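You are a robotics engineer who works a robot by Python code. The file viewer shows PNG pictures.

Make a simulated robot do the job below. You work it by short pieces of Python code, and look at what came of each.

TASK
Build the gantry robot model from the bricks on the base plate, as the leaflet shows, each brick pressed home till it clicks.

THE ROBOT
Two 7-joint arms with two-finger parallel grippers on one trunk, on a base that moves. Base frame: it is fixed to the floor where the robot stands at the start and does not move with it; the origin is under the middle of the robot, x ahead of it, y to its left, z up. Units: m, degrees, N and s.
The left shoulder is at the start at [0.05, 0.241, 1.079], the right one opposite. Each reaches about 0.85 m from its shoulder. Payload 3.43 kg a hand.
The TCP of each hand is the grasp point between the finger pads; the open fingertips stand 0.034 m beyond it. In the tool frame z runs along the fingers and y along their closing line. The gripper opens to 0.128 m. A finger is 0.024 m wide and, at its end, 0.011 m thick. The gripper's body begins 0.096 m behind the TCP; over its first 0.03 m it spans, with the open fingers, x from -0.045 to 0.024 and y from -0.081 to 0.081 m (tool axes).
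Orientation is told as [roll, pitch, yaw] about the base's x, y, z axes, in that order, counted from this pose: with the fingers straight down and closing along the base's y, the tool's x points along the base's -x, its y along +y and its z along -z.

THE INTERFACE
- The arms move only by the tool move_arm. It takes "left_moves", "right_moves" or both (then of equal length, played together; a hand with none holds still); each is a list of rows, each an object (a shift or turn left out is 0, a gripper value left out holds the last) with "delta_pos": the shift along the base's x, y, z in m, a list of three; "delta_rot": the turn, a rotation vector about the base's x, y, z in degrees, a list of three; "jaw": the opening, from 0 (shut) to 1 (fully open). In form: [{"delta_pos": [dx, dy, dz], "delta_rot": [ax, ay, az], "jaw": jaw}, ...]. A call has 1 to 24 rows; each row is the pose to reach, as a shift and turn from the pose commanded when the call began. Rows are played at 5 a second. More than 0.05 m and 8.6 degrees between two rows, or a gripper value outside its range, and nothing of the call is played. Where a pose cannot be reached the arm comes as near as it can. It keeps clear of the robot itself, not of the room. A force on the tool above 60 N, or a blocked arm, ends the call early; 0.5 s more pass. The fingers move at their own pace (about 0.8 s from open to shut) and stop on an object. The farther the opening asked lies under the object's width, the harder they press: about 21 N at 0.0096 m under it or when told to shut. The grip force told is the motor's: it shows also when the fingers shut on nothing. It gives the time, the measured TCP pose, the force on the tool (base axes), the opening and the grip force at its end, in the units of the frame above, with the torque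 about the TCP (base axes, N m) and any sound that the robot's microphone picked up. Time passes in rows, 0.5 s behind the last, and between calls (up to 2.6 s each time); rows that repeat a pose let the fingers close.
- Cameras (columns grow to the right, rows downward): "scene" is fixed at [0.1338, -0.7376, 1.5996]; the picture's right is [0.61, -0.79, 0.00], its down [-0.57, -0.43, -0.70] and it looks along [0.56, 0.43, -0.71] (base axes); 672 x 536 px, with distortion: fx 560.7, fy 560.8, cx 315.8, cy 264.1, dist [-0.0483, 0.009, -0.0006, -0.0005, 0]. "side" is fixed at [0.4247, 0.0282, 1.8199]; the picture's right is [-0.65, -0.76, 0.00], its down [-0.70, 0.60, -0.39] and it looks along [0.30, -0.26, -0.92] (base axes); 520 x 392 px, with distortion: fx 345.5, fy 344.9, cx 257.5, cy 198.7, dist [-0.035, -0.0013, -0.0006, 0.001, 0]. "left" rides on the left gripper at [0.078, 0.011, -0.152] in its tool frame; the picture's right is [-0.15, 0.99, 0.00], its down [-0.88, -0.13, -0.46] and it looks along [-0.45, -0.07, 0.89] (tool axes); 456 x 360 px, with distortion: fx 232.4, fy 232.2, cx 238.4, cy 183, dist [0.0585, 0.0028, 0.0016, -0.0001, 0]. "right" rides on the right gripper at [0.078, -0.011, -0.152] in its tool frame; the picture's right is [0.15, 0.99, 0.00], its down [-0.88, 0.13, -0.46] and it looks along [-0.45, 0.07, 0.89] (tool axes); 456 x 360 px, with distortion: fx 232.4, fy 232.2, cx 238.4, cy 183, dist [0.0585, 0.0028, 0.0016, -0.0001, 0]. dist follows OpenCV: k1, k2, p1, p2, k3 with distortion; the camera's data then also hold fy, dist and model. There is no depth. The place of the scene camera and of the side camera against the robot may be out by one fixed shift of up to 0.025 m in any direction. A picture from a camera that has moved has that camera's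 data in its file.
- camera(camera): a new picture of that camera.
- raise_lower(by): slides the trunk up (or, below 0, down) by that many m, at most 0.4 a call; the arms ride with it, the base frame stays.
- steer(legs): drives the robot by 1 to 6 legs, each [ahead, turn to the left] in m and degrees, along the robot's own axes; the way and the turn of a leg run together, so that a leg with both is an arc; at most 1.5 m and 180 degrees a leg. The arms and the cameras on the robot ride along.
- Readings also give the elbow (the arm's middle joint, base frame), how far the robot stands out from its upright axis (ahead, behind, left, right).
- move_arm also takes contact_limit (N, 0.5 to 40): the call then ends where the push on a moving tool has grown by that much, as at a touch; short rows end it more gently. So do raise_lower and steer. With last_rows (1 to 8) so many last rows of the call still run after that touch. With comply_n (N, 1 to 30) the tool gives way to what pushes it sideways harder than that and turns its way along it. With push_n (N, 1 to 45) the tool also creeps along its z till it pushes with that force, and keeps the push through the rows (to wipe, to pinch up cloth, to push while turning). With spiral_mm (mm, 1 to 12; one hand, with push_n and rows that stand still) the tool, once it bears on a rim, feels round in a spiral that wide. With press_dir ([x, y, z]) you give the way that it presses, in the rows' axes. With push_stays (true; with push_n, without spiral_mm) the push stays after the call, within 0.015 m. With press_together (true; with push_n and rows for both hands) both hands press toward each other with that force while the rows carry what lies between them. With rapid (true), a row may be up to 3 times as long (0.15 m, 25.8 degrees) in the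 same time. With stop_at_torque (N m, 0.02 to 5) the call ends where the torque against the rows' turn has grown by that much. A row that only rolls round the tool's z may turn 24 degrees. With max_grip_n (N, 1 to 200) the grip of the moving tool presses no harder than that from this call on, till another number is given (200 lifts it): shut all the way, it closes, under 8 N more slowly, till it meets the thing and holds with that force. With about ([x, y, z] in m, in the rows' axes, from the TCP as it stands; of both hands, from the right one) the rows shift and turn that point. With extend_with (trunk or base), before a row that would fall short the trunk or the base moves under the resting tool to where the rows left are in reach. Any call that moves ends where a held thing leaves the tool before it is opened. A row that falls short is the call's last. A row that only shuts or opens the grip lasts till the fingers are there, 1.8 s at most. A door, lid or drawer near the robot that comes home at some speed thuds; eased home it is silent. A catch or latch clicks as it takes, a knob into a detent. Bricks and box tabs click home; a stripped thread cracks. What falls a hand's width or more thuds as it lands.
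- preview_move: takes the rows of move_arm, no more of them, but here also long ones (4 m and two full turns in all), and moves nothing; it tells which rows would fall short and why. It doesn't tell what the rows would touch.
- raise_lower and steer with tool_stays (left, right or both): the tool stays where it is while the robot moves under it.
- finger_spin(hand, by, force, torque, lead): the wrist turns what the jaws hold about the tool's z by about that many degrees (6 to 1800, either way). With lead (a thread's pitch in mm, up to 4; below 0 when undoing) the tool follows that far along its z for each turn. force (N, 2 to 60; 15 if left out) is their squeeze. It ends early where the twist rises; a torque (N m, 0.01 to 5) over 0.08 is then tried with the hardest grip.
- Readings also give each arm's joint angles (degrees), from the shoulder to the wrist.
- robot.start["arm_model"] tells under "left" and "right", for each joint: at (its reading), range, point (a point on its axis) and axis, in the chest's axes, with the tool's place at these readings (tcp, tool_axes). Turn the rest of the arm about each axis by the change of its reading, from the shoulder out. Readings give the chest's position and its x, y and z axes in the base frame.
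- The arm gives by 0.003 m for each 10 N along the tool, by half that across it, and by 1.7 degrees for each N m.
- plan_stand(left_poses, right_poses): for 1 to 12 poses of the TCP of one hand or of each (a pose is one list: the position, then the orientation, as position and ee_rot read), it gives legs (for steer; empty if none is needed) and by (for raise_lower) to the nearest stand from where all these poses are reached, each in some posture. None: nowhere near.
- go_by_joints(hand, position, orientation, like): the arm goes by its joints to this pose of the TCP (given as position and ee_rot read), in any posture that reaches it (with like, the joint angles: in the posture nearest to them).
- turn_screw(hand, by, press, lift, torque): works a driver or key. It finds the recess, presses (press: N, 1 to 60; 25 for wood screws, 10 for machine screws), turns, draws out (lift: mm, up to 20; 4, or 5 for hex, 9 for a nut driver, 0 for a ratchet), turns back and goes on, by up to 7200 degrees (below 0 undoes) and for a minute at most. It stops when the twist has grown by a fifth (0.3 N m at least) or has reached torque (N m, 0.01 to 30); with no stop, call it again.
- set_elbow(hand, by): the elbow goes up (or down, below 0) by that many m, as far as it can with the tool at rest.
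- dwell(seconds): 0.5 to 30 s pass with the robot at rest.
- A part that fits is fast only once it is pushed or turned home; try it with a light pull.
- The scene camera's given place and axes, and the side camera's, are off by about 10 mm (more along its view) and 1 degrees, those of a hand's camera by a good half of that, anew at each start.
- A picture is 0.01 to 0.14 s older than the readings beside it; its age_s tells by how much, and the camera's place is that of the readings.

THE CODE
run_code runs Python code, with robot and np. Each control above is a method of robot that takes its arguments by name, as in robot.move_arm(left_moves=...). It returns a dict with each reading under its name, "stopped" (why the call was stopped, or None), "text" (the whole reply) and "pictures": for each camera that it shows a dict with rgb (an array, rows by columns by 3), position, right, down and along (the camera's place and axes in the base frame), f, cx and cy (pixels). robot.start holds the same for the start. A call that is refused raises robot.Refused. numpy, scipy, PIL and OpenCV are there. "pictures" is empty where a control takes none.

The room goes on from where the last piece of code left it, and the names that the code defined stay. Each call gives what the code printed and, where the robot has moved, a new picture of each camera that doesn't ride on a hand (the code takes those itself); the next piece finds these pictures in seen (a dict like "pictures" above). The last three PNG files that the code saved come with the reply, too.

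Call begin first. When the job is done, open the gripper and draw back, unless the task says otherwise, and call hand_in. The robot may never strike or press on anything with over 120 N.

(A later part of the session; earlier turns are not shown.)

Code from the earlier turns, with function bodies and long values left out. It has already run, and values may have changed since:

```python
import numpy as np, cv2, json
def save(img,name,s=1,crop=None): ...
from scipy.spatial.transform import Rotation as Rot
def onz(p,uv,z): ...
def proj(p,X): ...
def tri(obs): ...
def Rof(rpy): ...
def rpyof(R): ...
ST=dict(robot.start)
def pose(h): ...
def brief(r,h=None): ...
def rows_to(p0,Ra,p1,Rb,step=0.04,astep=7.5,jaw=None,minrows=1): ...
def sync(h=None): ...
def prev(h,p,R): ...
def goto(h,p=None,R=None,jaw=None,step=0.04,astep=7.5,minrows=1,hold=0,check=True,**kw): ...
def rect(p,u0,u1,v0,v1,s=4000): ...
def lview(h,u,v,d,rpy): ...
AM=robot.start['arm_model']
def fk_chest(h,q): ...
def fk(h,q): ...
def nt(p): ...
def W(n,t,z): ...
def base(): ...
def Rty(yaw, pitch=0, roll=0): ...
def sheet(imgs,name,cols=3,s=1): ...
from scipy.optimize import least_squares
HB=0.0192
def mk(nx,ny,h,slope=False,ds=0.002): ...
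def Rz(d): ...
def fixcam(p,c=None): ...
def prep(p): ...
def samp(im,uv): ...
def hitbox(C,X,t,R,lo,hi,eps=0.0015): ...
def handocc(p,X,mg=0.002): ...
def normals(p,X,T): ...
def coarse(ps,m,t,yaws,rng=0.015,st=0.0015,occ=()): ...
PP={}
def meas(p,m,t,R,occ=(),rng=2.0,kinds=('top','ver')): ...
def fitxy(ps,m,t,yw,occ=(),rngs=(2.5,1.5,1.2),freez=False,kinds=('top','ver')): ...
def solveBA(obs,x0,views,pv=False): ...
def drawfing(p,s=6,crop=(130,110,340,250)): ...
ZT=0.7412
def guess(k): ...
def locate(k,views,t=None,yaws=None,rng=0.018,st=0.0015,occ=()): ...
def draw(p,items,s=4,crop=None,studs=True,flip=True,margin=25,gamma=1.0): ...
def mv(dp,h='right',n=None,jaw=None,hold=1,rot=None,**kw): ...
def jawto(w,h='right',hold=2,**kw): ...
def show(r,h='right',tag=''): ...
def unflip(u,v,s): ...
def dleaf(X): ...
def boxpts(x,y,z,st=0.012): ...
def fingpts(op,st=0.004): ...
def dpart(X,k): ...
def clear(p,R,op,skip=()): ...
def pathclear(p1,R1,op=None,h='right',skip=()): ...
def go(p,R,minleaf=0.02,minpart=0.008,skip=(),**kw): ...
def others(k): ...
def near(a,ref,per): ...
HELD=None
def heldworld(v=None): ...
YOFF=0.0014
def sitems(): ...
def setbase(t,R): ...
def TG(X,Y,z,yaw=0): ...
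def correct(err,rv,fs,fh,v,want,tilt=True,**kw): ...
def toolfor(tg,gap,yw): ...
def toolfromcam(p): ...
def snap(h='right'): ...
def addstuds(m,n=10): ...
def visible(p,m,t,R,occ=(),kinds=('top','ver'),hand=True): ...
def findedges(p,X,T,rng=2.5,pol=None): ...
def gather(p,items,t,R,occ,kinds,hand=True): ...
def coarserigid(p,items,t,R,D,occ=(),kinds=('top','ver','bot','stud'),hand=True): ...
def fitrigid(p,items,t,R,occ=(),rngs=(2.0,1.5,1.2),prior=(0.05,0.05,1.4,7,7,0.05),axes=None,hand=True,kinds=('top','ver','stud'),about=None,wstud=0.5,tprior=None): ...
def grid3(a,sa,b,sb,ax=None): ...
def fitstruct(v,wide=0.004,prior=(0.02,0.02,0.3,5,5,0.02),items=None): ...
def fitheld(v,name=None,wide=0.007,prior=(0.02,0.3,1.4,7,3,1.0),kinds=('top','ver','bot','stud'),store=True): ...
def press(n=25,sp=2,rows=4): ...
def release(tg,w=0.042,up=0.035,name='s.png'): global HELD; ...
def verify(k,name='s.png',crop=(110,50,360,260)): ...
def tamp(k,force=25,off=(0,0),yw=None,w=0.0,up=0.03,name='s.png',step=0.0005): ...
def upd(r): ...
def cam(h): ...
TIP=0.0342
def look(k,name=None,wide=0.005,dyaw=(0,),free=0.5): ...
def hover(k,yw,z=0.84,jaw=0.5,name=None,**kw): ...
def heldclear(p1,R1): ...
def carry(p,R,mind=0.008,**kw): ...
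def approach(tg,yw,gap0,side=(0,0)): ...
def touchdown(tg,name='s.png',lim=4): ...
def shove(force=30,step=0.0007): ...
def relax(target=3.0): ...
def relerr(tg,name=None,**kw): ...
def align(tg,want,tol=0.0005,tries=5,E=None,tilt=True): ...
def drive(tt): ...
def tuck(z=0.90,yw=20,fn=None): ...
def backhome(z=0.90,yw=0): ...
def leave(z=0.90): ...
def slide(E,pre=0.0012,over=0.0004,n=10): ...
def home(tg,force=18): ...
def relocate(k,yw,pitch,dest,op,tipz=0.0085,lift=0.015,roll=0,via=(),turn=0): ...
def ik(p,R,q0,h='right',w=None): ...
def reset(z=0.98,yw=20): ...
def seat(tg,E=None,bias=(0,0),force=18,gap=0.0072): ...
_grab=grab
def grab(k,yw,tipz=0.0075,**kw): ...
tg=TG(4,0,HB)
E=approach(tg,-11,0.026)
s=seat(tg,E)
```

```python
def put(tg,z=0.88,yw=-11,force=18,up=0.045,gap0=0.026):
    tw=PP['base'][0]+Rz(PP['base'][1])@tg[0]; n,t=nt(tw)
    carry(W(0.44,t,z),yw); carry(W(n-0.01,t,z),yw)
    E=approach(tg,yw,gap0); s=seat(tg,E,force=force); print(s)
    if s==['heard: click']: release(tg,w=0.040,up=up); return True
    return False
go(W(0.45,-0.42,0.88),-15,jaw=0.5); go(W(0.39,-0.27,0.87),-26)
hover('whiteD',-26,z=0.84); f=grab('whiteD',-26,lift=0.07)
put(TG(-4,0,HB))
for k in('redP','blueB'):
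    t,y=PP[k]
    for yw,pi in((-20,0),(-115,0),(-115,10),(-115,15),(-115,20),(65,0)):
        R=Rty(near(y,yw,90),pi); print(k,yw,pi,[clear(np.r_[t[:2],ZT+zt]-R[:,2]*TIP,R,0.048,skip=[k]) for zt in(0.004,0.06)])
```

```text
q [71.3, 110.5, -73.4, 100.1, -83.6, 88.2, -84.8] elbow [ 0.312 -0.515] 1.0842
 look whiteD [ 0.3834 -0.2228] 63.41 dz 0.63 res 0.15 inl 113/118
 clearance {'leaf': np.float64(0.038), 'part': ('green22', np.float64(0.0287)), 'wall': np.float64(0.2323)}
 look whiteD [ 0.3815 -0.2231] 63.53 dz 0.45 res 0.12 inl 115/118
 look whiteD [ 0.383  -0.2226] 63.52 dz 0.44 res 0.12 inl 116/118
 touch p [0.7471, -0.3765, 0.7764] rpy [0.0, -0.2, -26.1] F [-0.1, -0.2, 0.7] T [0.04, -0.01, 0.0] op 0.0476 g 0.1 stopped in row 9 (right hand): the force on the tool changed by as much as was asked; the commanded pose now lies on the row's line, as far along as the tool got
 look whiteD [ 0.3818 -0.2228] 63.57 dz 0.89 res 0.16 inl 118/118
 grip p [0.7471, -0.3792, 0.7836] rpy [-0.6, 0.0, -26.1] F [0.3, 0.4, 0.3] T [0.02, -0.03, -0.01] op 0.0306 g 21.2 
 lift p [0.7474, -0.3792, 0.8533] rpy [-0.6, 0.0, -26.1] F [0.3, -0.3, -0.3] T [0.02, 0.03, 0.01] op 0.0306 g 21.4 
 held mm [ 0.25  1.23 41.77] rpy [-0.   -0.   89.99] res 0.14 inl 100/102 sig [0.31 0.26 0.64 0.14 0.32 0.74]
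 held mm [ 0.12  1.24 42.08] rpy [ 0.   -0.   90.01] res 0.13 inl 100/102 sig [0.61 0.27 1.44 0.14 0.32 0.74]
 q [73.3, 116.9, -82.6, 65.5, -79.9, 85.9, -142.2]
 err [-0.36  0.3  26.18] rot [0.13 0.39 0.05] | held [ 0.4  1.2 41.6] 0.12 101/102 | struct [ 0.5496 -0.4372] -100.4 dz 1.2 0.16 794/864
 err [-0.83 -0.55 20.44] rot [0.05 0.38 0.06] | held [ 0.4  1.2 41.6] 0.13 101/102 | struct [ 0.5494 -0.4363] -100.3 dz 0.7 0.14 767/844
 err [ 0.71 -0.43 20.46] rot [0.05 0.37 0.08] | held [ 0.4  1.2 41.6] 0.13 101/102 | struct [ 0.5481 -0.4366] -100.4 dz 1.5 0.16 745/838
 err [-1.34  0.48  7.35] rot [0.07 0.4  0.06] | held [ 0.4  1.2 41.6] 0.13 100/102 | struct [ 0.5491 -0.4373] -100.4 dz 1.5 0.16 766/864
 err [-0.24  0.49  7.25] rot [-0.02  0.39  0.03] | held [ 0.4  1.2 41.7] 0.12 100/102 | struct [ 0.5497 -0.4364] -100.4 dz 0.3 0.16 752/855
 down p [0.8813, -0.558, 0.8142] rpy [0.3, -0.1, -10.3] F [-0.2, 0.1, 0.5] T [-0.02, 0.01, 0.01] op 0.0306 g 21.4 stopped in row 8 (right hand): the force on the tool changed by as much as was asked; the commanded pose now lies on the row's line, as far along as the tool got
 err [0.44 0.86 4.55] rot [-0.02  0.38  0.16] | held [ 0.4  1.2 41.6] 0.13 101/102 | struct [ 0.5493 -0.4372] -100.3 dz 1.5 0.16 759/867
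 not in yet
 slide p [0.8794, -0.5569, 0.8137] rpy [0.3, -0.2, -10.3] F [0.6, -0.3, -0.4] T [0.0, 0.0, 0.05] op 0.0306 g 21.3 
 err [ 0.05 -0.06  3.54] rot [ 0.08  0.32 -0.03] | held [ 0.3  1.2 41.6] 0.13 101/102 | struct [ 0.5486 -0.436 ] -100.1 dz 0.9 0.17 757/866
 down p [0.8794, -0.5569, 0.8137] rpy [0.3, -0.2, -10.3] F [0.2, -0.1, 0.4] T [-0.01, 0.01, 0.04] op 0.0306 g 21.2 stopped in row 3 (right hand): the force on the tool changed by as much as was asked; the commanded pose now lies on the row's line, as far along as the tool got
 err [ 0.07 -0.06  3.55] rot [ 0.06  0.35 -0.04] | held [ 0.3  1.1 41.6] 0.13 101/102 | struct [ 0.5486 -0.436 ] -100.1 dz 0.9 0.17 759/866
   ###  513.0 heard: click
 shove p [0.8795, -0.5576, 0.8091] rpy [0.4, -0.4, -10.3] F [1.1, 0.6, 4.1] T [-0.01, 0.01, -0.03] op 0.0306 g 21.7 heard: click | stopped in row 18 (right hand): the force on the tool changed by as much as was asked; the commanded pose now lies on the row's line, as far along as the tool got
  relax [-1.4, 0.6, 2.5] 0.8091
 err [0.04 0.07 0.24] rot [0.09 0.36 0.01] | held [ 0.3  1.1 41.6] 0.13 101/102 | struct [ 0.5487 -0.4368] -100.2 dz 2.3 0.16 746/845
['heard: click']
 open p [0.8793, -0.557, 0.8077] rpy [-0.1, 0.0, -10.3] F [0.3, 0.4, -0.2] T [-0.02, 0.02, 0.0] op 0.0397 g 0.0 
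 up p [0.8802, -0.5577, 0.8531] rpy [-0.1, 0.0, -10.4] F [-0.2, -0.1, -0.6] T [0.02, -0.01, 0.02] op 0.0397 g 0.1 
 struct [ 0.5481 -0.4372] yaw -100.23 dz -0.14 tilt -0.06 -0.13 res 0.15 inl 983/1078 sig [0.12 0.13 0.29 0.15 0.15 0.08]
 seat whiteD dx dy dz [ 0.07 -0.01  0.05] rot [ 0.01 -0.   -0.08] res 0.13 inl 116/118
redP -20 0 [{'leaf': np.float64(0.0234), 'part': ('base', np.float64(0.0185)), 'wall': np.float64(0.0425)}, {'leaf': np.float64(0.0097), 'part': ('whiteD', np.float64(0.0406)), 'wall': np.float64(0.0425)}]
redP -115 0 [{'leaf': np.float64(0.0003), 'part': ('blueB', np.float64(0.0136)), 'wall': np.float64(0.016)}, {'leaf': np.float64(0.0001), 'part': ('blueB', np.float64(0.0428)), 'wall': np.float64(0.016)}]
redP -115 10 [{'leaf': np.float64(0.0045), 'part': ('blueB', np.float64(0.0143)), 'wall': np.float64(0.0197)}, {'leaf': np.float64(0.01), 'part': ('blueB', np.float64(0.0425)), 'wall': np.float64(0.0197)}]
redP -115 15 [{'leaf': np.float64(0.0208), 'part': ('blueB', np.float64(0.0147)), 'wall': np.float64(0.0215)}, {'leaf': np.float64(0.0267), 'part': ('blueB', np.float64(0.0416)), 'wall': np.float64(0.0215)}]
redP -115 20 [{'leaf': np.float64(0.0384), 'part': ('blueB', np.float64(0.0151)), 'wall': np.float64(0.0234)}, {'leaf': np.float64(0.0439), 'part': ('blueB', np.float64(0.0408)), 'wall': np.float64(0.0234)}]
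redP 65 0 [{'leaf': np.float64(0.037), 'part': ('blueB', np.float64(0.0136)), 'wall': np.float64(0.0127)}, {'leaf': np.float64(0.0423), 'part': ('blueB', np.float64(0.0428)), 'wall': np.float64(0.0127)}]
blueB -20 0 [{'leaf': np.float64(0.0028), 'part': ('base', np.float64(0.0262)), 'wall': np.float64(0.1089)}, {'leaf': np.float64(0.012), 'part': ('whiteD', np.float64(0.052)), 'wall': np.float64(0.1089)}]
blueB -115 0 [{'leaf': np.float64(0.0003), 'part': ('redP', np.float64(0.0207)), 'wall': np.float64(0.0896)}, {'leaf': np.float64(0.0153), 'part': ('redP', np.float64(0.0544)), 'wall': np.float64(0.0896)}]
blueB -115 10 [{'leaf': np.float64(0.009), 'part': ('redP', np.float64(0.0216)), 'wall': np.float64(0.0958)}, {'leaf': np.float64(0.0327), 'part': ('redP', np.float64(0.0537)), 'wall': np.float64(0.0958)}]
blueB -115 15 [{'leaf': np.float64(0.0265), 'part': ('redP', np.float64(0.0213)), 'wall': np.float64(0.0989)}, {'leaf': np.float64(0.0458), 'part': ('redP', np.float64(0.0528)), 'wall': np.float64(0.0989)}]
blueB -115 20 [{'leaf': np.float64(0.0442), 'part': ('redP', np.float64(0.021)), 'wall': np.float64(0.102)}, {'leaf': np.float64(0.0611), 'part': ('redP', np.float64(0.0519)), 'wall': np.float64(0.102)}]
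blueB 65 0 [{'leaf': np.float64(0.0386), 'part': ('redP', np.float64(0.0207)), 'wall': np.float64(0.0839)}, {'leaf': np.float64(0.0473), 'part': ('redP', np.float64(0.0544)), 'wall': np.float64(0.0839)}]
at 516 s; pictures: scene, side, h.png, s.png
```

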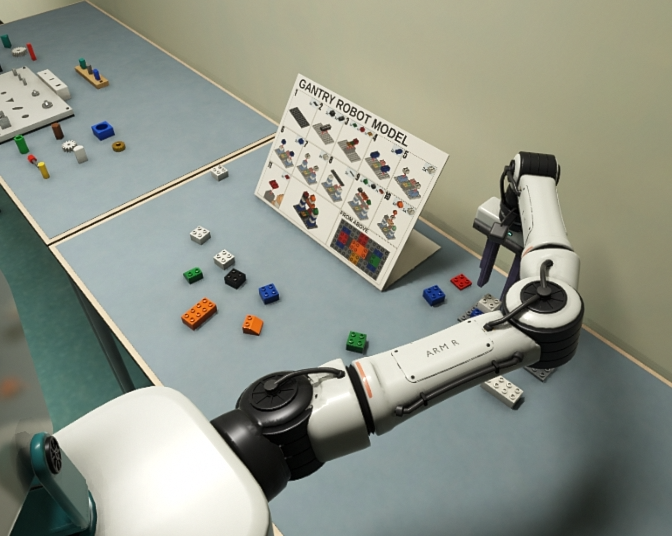

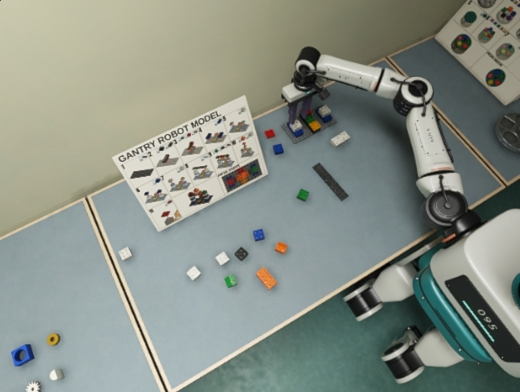

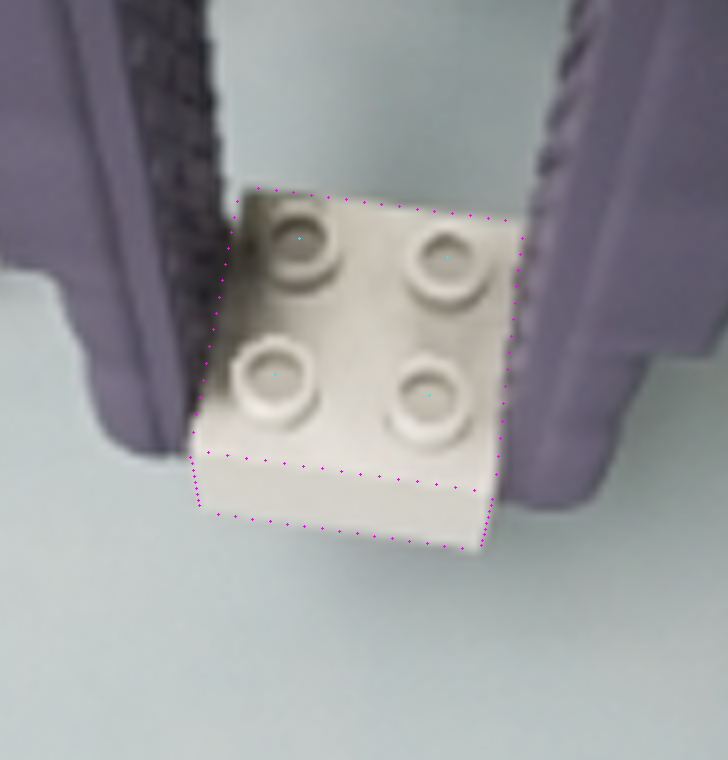

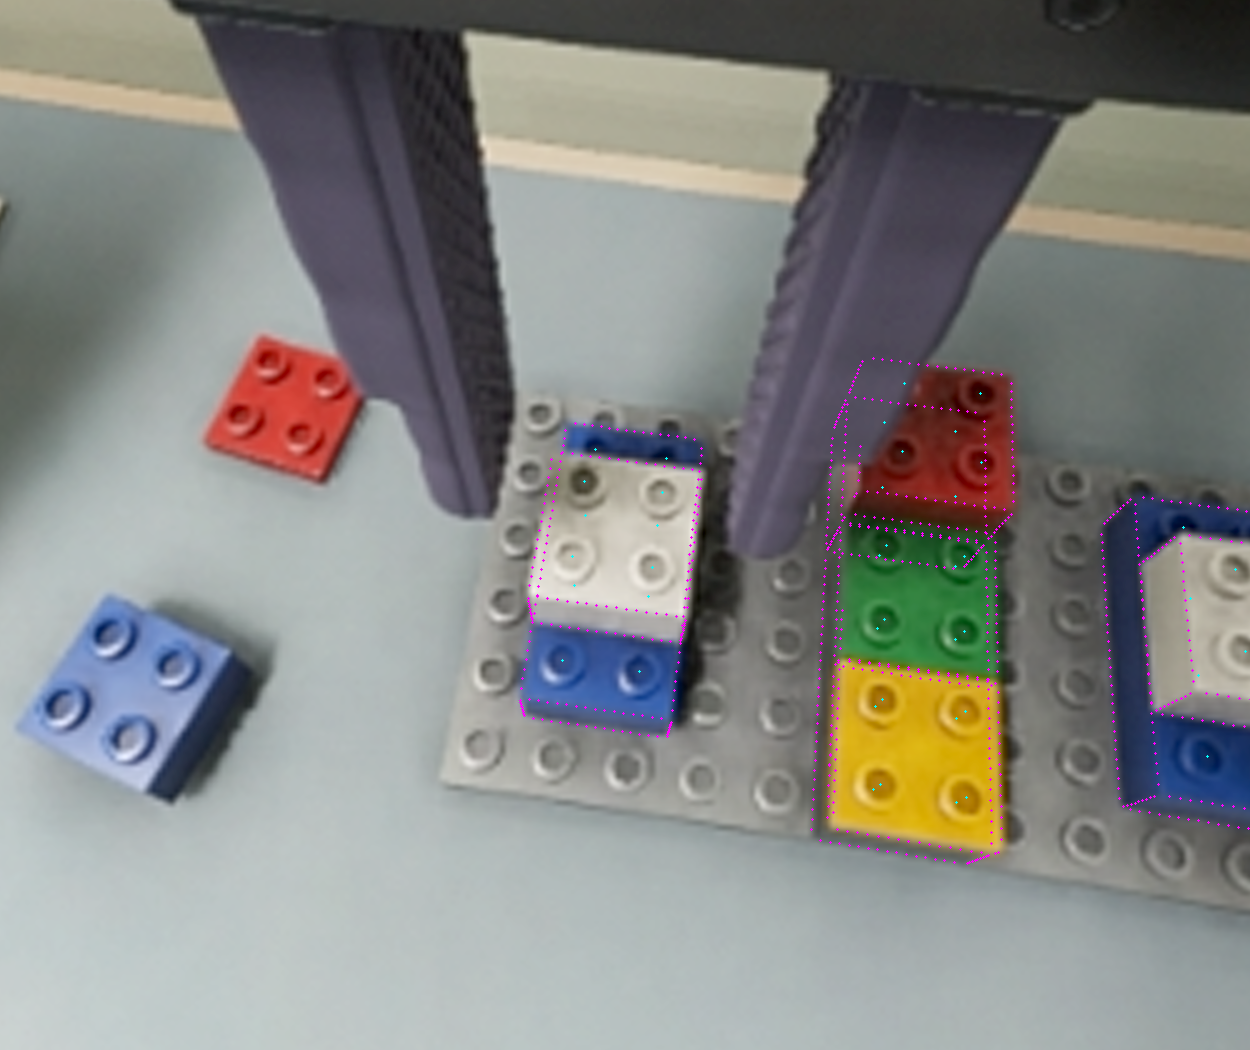

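```python
go(W(0.47,-0.38,0.88),-50,jaw=0.4); go(W(0.46,-0.34,0.87),Rty(-117,17))
t,y=PP['blueB']; R=Rty(near(y,-117,90),17); r=go(np.r_[t[:2],ZT+0.07]-R[:,2]*TIP,R); brief(r,'right'); look('blueB')
relocate('blueB',-117,17,W(0.405,-0.29,0),0.048); print(ST['right_joint angles'])
```

```text
t=521.6 stop=None 
 right: p=[0.8536, -0.4624, 0.8413] rpy=[-0.1, 16.8, -116.8] F=[-0.2, -0.2, -0.6] T=[0.02, 0.05, 0.01] op=0.0516 g=0.1 q=[69.1, 123.5, -81.7, 85.4, -70.8, 66.4, -24.5] el=[0.5833, -0.7029, 1.1032]
 look blueB [ 0.5088 -0.2773] 64.02 dz -0.15 res 0.12 inl 102/103
 look blueB [ 0.5091 -0.2761] 63.95 dz -0.22 res 0.13 inl 84/91
 p [0.8551, -0.4616, 0.7849] rpy [-0.2, 17.2, -116.0] F [-1.3, 0.4, -0.5] T [0.0, -0.01, 0.0] op 0.0476 g 0.1 
 grip p [0.8552, -0.4616, 0.785] rpy [-0.2, 17.2, -116.0] F [-0.1, -0.2, -0.6] T [0.0, 0.01, 0.0] op 0.0304 g 20.5 
 down p [0.7483, -0.4543, 0.7847] rpy [-0.2, 17.2, -116.0] F [-1.2, -0.4, 0.0] T [-0.02, -0.01, -0.01] op 0.0304 g 21.3 stopped in row 8 (right hand): the force on the tool changed by as much as was asked; the commanded pose now lies on the row's line, as far along as the tool got
 p [0.7478, -0.4545, 0.8436] rpy [-0.2, 17.2, -116.0] F [-0.2, -0.4, -0.3] T [0.01, -0.03, -0.02] op 0.0476 g 0.1 
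 look blueB [ 0.4038 -0.2897] 63.76 dz -0.01 res 0.10 inl 99/103
[65.8, 136.9, -81.3, 112.6, -73.2, 59.2, -11.3]
at 536 s; pictures: scene, side, h.png, s.png
```

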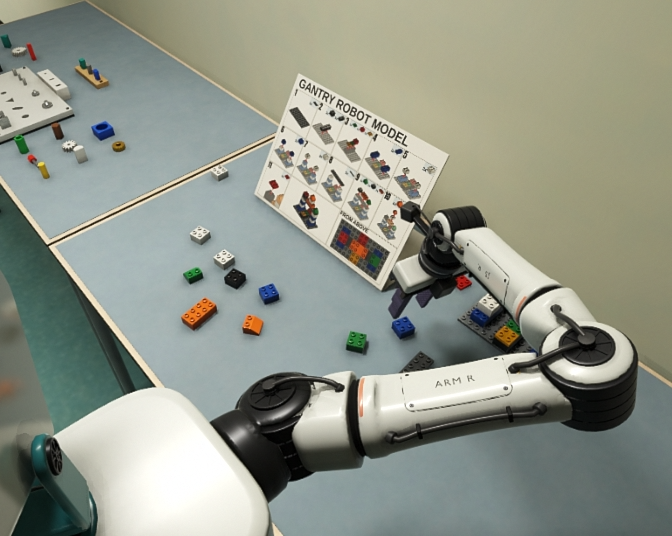

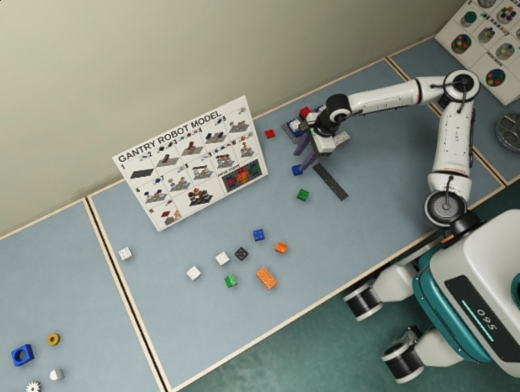

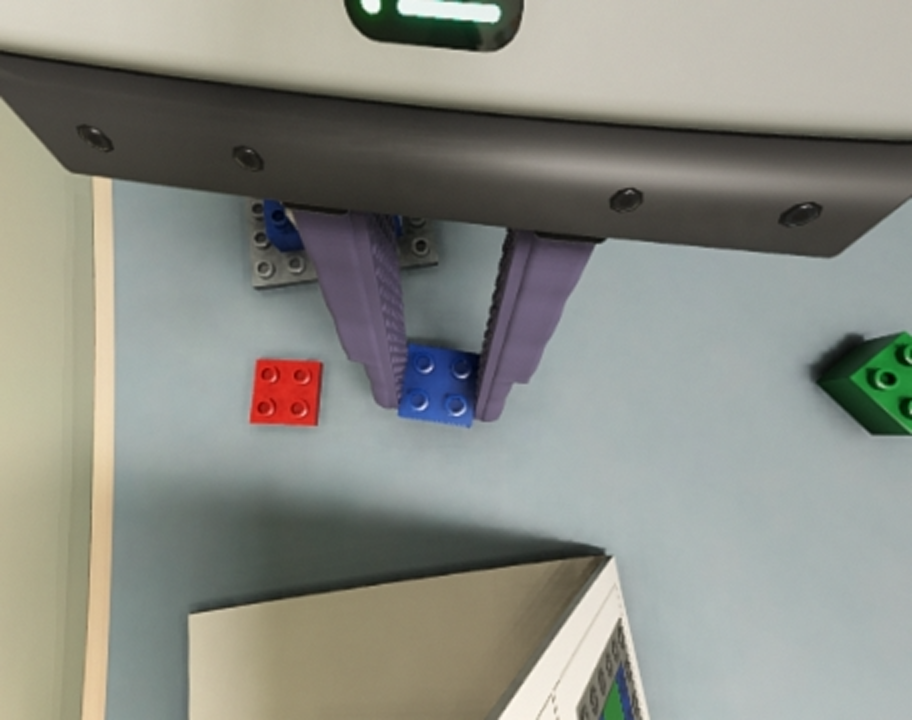

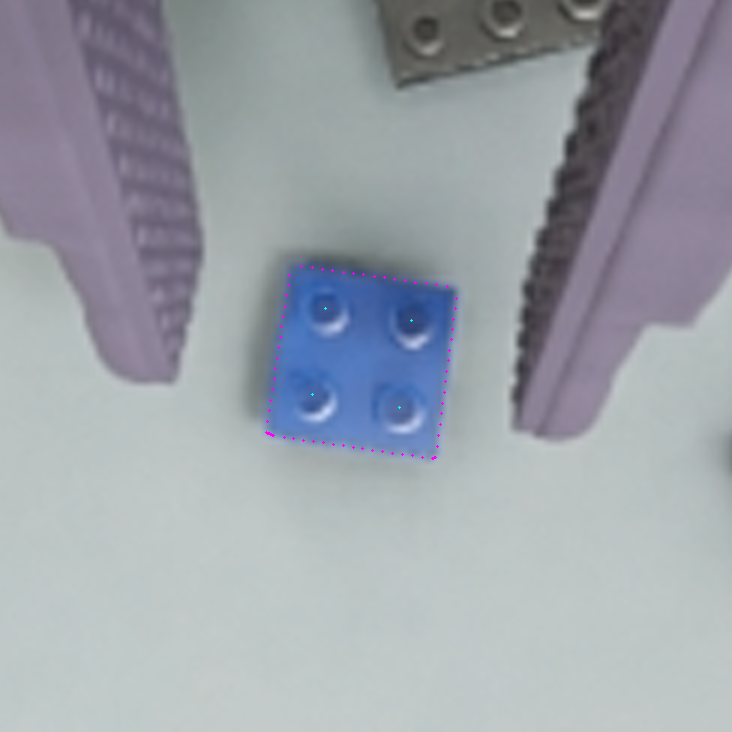

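```python
go(W(0.40,-0.30,0.86),-70,jaw=0.5)
hover('blueB',-26,z=0.84); f=grab('blueB',-26,lift=0.08)
put(TG(4,0,2*HB),z=0.90)
```

```text
q [63.2, 122.6, -73.6, 102.4, -77.5, 80.9, -94.3] elbow [ 0.287 -0.563] 1.1183
 look blueB [ 0.3999 -0.2879] 63.68 dz 0.09 res 0.11 inl 118/118
 clearance {'leaf': np.float64(0.055), 'part': ('beam', np.float64(0.0194)), 'wall': np.float64(0.216)}
 look blueB [ 0.4001 -0.2884] 64.12 dz 0.24 res 0.15 inl 117/118
 look blueB [ 0.4009 -0.2884] 64.08 dz 0.16 res 0.14 inl 117/118
 touch p [0.7508, -0.4459, 0.7772] rpy [-0.1, 0.1, -26.2] F [0.2, -0.1, 1.2] T [0.0, -0.05, 0.03] op 0.0476 g 0.1 stopped in row 9 (right hand): the force on the tool changed by as much as was asked; the commanded pose now lies on the row's line, as far along as the tool got
 look blueB [ 0.4    -0.2886] 63.86 dz 0.26 res 0.15 inl 118/118
 grip p [0.7521, -0.4459, 0.7835] rpy [-0.1, 0.2, -25.8] F [-0.3, -0.1, 0.4] T [0.01, 0.02, -0.01] op 0.0306 g 21.2 
 lift p [0.7506, -0.4462, 0.8623] rpy [-0.2, 0.1, -25.8] F [-1.3, 0.7, -0.5] T [0.01, 0.02, -0.01] op 0.0306 g 21.2 
 held mm [-0.59  1.17 41.92] rpy [-0.07  0.   90.02] res 0.17 inl 95/102 sig [0.31 0.26 0.64 0.14 0.32 0.74]
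 held mm [-1.06  1.23 43.08] rpy [-0.06  0.   90.09] res 0.13 inl 85/91 sig [0.66 0.34 1.54 0.14 0.32 0.73]
 q [81.7, 128.9, -83.6, 62.8, -85.3, 92.5, -156.7]
 err [ 0.47  1.   25.82] rot [-0.17 -0.06 -0.05] | held [-0.4  1.  41.7] 0.21 84/102 | struct [ 0.5481 -0.4369] -100.1 dz 1.9 0.16 822/897
 err [ 0.93 -0.12 20.89] rot [-0.16 -0.06 -0.06] | held [-0.4  1.  41.6] 0.22 84/102 | struct [ 0.5486 -0.4366] -100.2 dz 1.0 0.17 800/871
 err [ 0.82 -0.17 20.99] rot [-0.17 -0.08 -0.02] | held [-0.4  1.  41.6] 0.21 86/102 | struct [ 0.5487 -0.4366] -100.2 dz 1.0 0.18 811/871
 err [ 0.06 -0.88 19.99] rot [-0.14 -0.1  -0.04] | held [-0.4  1.1 41.7] 0.21 85/102 | struct [ 0.5493 -0.436 ] -100.1 dz 0.2 0.17 796/859
 err [-0.02  0.48  6.85] rot [-0.16 -0.06 -0.05] | held [-0.4  1.1 41.7] 0.20 78/102 | struct [ 0.5472 -0.4356] -100.1 dz 0.9 0.16 777/845
 down p [0.8567, -0.6824, 0.8327] rpy [-0.1, 0.2, -10.4] F [0.3, -0.6, 1.3] T [0.0, 0.0, 0.01] op 0.0306 g 20.7 stopped in row 11 (right hand): the force on the tool changed by as much as was asked; the commanded pose now lies on the row's line, as far along as the tool got
 err [-0.76  0.32  3.6 ] rot [-0.19 -0.04  0.11] | held [-0.3  0.8 41.5] 0.28 78/103 | struct [ 0.5491 -0.4357] -100.1 dz 2.7 0.16 769/837
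 not in yet
 slide p [0.8554, -0.6833, 0.8314] rpy [0.0, 0.0, -10.4] F [0.1, 0.4, 1.9] T [0.0, -0.03, 0.02] op 0.0306 g 21.2 
 err [ 0.27 -0.74  3.33] rot [-0.02  0.01 -0.04] | held [-0.5  1.1 41.7] 0.23 80/102 | struct [ 0.5484 -0.4362] -100.2 dz 1.2 0.15 761/818
 down p [0.8555, -0.6835, 0.8314] rpy [0.0, 0.0, -10.4] F [0.2, 0.6, 1.5] T [0.02, -0.05, 0.02] op 0.0306 g 21.3 stopped in row 4 (right hand): the force on the tool changed by as much as was asked; the commanded pose now lies on the row's line, as far along as the tool got
 err [ 0.5  -0.61  3.33] rot [-0.03  0.   -0.08] | held [-0.6  1.  41.7] 0.26 78/102 | struct [ 0.5485 -0.4362] -100.1 dz 1.3 0.15 763/821
 not in yet
 slide p [0.8573, -0.6845, 0.8304] rpy [-0.1, 0.2, -10.5] F [-1.7, 0.0, 4.7] T [-0.01, 0.04, -0.04] op 0.0306 g 20.5 
 err [0.27 0.48 2.43] rot [-0.15 -0.15 -0.15] | held [-0.4  1.  41.7] 0.19 78/102 | struct [ 0.5482 -0.4371] -100.3 dz 1.6 0.16 768/843
 down p [0.8572, -0.6845, 0.8301] rpy [-0.1, 0.1, -10.5] F [0.3, -0.4, 2.2] T [-0.03, -0.01, -0.05] op 0.0306 g 21.4 stopped in row 6 (right hand): the force on the tool changed by as much as was asked; the commanded pose now lies on the row's line, as far along as the tool got
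 err [0.28 0.5  2.15] rot [-0.09 -0.12 -0.09] | held [-0.4  1.  41.6] 0.19 84/102 | struct [ 0.5481 -0.4372] -100.3 dz 1.7 0.15 771/841
 not in yet
 slide p [0.8572, -0.6844, 0.8301] rpy [-0.2, 0.1, -10.5] F [-0.3, -1.5, 5.6] T [-0.06, 0.01, 0.02] op 0.0306 g 20.7 
 err [0.27 0.49 2.1 ] rot [-0.1  -0.23 -0.14] | held [-0.4  1.  41.6] 0.17 81/102 | struct [ 0.5482 -0.4364] -100.2 dz 1.3 0.15 764/840
 down p [0.8572, -0.6844, 0.83] rpy [-0.2, 0.1, -10.5] F [0.8, -1.8, 3.3] T [-0.01, -0.02, -0.04] op 0.0306 g 20.6 stopped in row 4 (right hand): the force on the tool changed by as much as was asked; the commanded pose now lies on the row's line, as far along as the tool got
 err [0.24 0.47 2.08] rot [-0.1  -0.21 -0.05] | held [-0.4  1.  41.6] 0.15 84/102 | struct [ 0.5481 -0.4365] -100.2 dz 1.4 0.15 772/840
   ###  576.4 heard: click
 shove p [0.8571, -0.6834, 0.8281] rpy [-0.1, 0.0, -10.4] F [0.6, -1.2, 2.4] T [0.01, -0.1, 0.0] op 0.0306 g 21.4 heard: click | stopped in row 18 (right hand): the force on the tool changed by as much as was asked; the commanded pose now lies on the row's line, as far along as the tool got
 err [ 0.27  0.81 -1.33] rot [ 0.02 -0.01 -0.05] | held [-0.8  1.  41.7] 0.20 79/99 | struct [ 0.5466 -0.436 ] -100.2 dz 1.1 0.16 763/833
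['heard: click']
 open p [0.8571, -0.6838, 0.8254] rpy [0.2, 0.2, -10.2] F [0.2, 0.2, 0.4] T [-0.02, -0.04, 0.01] op 0.0395 g 0.1 
 up p [0.8576, -0.6823, 0.8698] rpy [0.2, 0.2, -10.2] F [-0.7, -0.5, 0.0] T [0.0, -0.05, -0.01] op 0.0395 g 0.1 
 struct [ 0.5499 -0.4355] yaw -100.12 dz 1.43 tilt 0.17 -0.16 res 0.18 inl 958/1066 sig [0.17 0.13 0.34 0.14 0.15 0.09]
 seat blueB dx dy dz [ 0.2  -0.09 -0.03] rot [-0.   -0.    0.14] res 0.13 inl 114/118
at 579 s; pictures: scene, side, h.png, s.png
```

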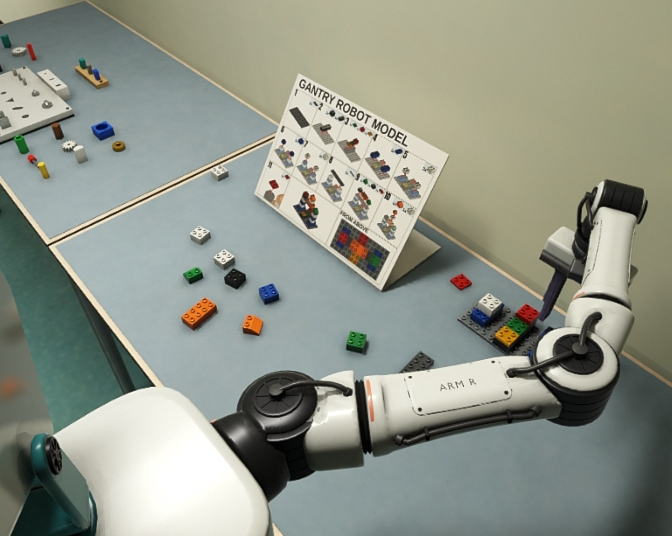

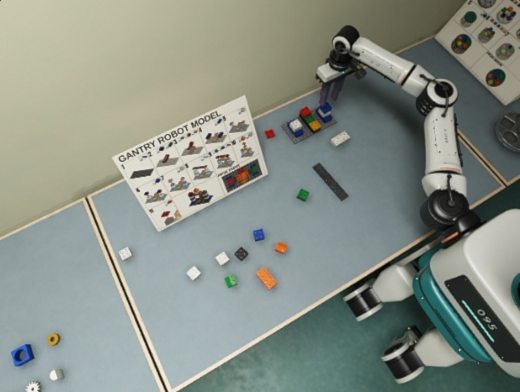

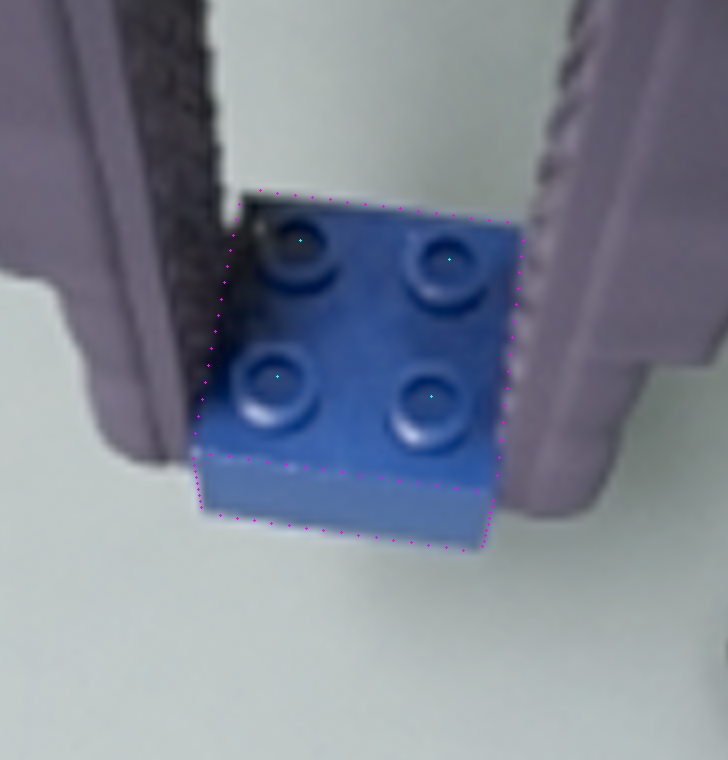

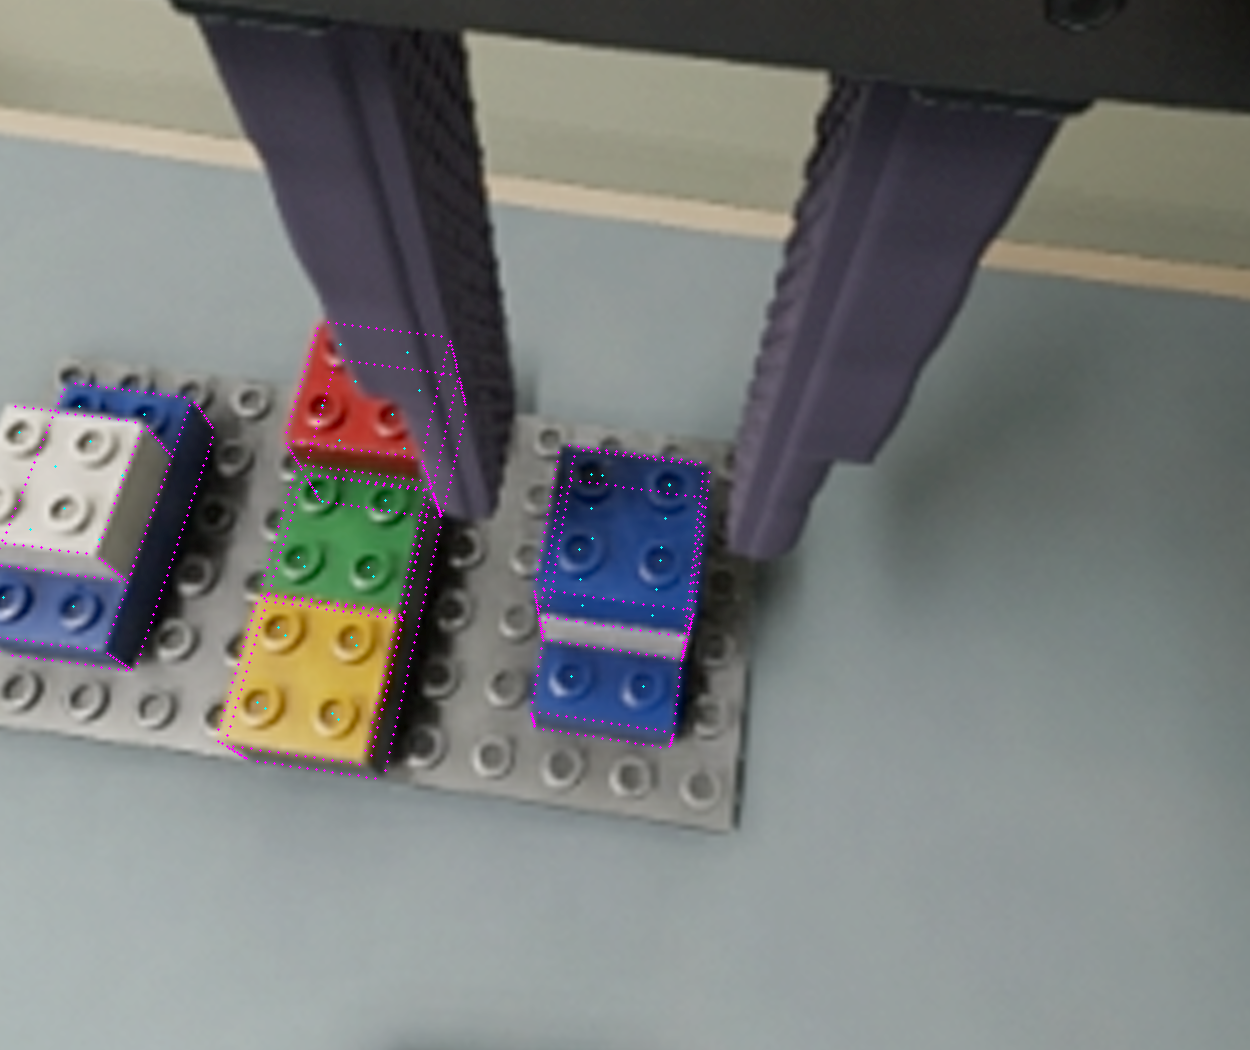

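```python
def seat(tg,E=None,bias=(0,0),force=18,gap=0.0072):
    E=align(tg,np.r_[bias,gap],E=E,tol=0.0006,tries=3); E=touchdown(tg); z0=E[0][2]
    for i in range(5):
        e=np.linalg.norm(E[0][:2]); z=E[0][2]
        if (e<0.00055 and z<0.0044) or (e<0.0009 and (z<0.0028 or z<z0-0.0008)): break
        print(' not in yet'); slide(E); E=relerr(tg); E=touchdown(tg)
    else: print('NOT ENGAGED'); return None
    return home(tg,force)
go(W(0.48,-0.44,0.90),-50,jaw=0.4); go(W(0.50,-0.36,0.89),Rty(-110,17))
k='redP'; t,y=PP[k]; R=Rty(near(y,-110,90),17); r=go(np.r_[t[:2],ZT+0.06]-R[:,2]*TIP,R,minleaf=0.015); brief(r,'right'); f,v=look(k,'s.png')
```

```text
t=584.4 stop=None 
 right: p=[0.9277, -0.4871, 0.8336] rpy=[0.2, 16.9, -110.4] F=[0.1, -0.6, -0.1] T=[0.02, -0.02, -0.03] op=0.0518 g=0.1 q=[79.5, 110.7, -85.2, 55.6, -71.6, 76.3, -47.7] el=[0.62, -0.656, 1.0669]
 look redP [ 0.5846 -0.287 ] 69.6 dz 0.11 res 0.16 inl 84/89
at 584 s; pictures: scene, side, s.png
```

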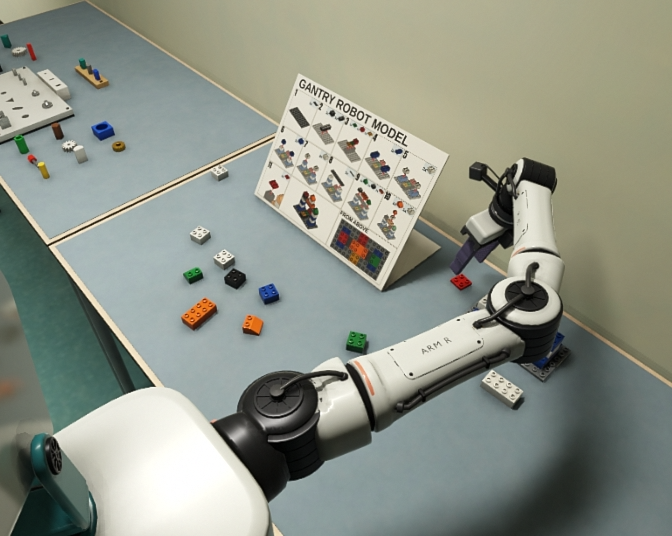

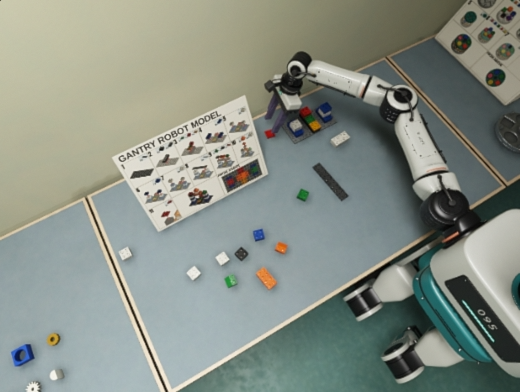

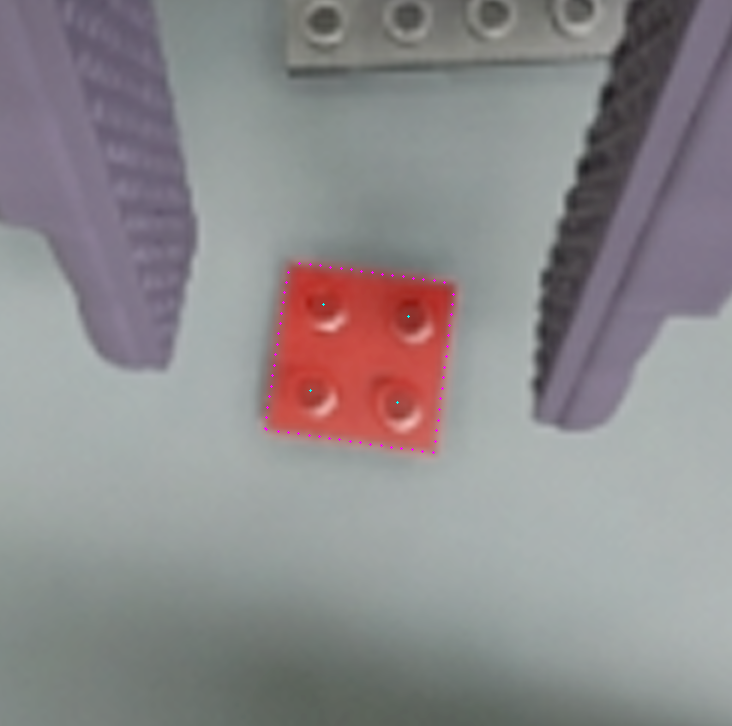

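```python
def tgt(zt):
    t,y=PP[k]; R=Rty(near(y,-110,90),17); xh=R[:,0]*[1,1,0]; xh/=np.linalg.norm(xh)
    return np.r_[t[:2],ZT+zt]-R[:,2]*TIP-R[:,1]*YOFF+xh*0.003,R
p,R=tgt(0.024); go(p,R,skip=[k],jaw=0.048/0.128,step=0.015,minleaf=0.012)
f,v=look(k); p,R=tgt(0.010); r=mv(p-v['tool'][0],n=4,hold=2,contact_limit=3.5); show(r)
assert not r['stopped']
r=mv([0,0,-0.012],n=12,hold=0,contact_limit=2.5); show(r,tag=' touch')
assert r['stopped'] and r['right_position'][2]<ZT+TIP*0.956+0.0035+0.003
r=mv([0,0,0.001],hold=2); r=jawto(0.0); show(r,tag=' grip')
t,y=PP[k]; p0,R=pose('right'); r=mv([0,0,0.012],n=3); show(r)
save(snap()['rgb'][::-1,::-1].copy(),'h.png',2)
assert r['right_opening']>0.029
dest=W(0.40,-0.285,ZT)
r=go(dest+(p0-t)+[0,0,0.012],R,skip=[k],step=0.02,minleaf=0.012)
r=mv([0,0,-0.008],n=3,contact_limit=3); r=mv([0,0,-0.012],n=12,hold=0,contact_limit=2.5); show(r,tag=' down')
r=mv([0,0,0.0007]); r=jawto(0.048); PP[k]=(dest,y); r=mv([0,0,0.06],n=5,hold=2)
look(k,'s.png',wide=0.007,dyaw=(-3,0,3));
```

```text
look redP [ 0.5854 -0.2839] 69.9 dz 0.17 res 0.17 inl 82/89
 p [0.9299, -0.4834, 0.7839] rpy [0.0, 17.0, -110.4] F [0.1, 0.0, -0.8] T [-0.01, -0.01, 0.01] op 0.0476 g 0.1 
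 touch p [0.9274, -0.4837, 0.7774] rpy [0.1, 16.9, -110.2] F [-0.1, 0.3, -0.1] T [0.0, 0.01, 0.03] op 0.0476 g 0.0 stopped in row 9 (right hand): the force on the tool changed by as much as was asked; the commanded pose now lies on the row's line, as far along as the tool got
 grip p [0.9289, -0.4837, 0.7784] rpy [-0.2, 17.1, -110.4] F [0.3, 0.1, 0.7] T [-0.03, -0.01, -0.01] op 0.0309 g 20.7 
 p [0.929, -0.4837, 0.7912] rpy [-0.2, 17.0, -110.4] F [-0.2, -0.1, 0.7] T [-0.01, 0.03, 0.02] op 0.0309 g 21.3 
 down p [0.7478, -0.4471, 0.7795] rpy [-0.2, 17.1, -110.4] F [-0.2, 0.8, -0.3] T [-0.02, 0.01, 0.02] op 0.0309 g 20.5 stopped in row 6 (right hand): the force on the tool changed by as much as was asked; the commanded pose now lies on the row's line, as far along as the tool got
 look redP [ 0.4006 -0.2865] 69.44 dz -0.09 res 0.08 inl 79/89
at 601 s; pictures: scene, side, h.png, s.png
```

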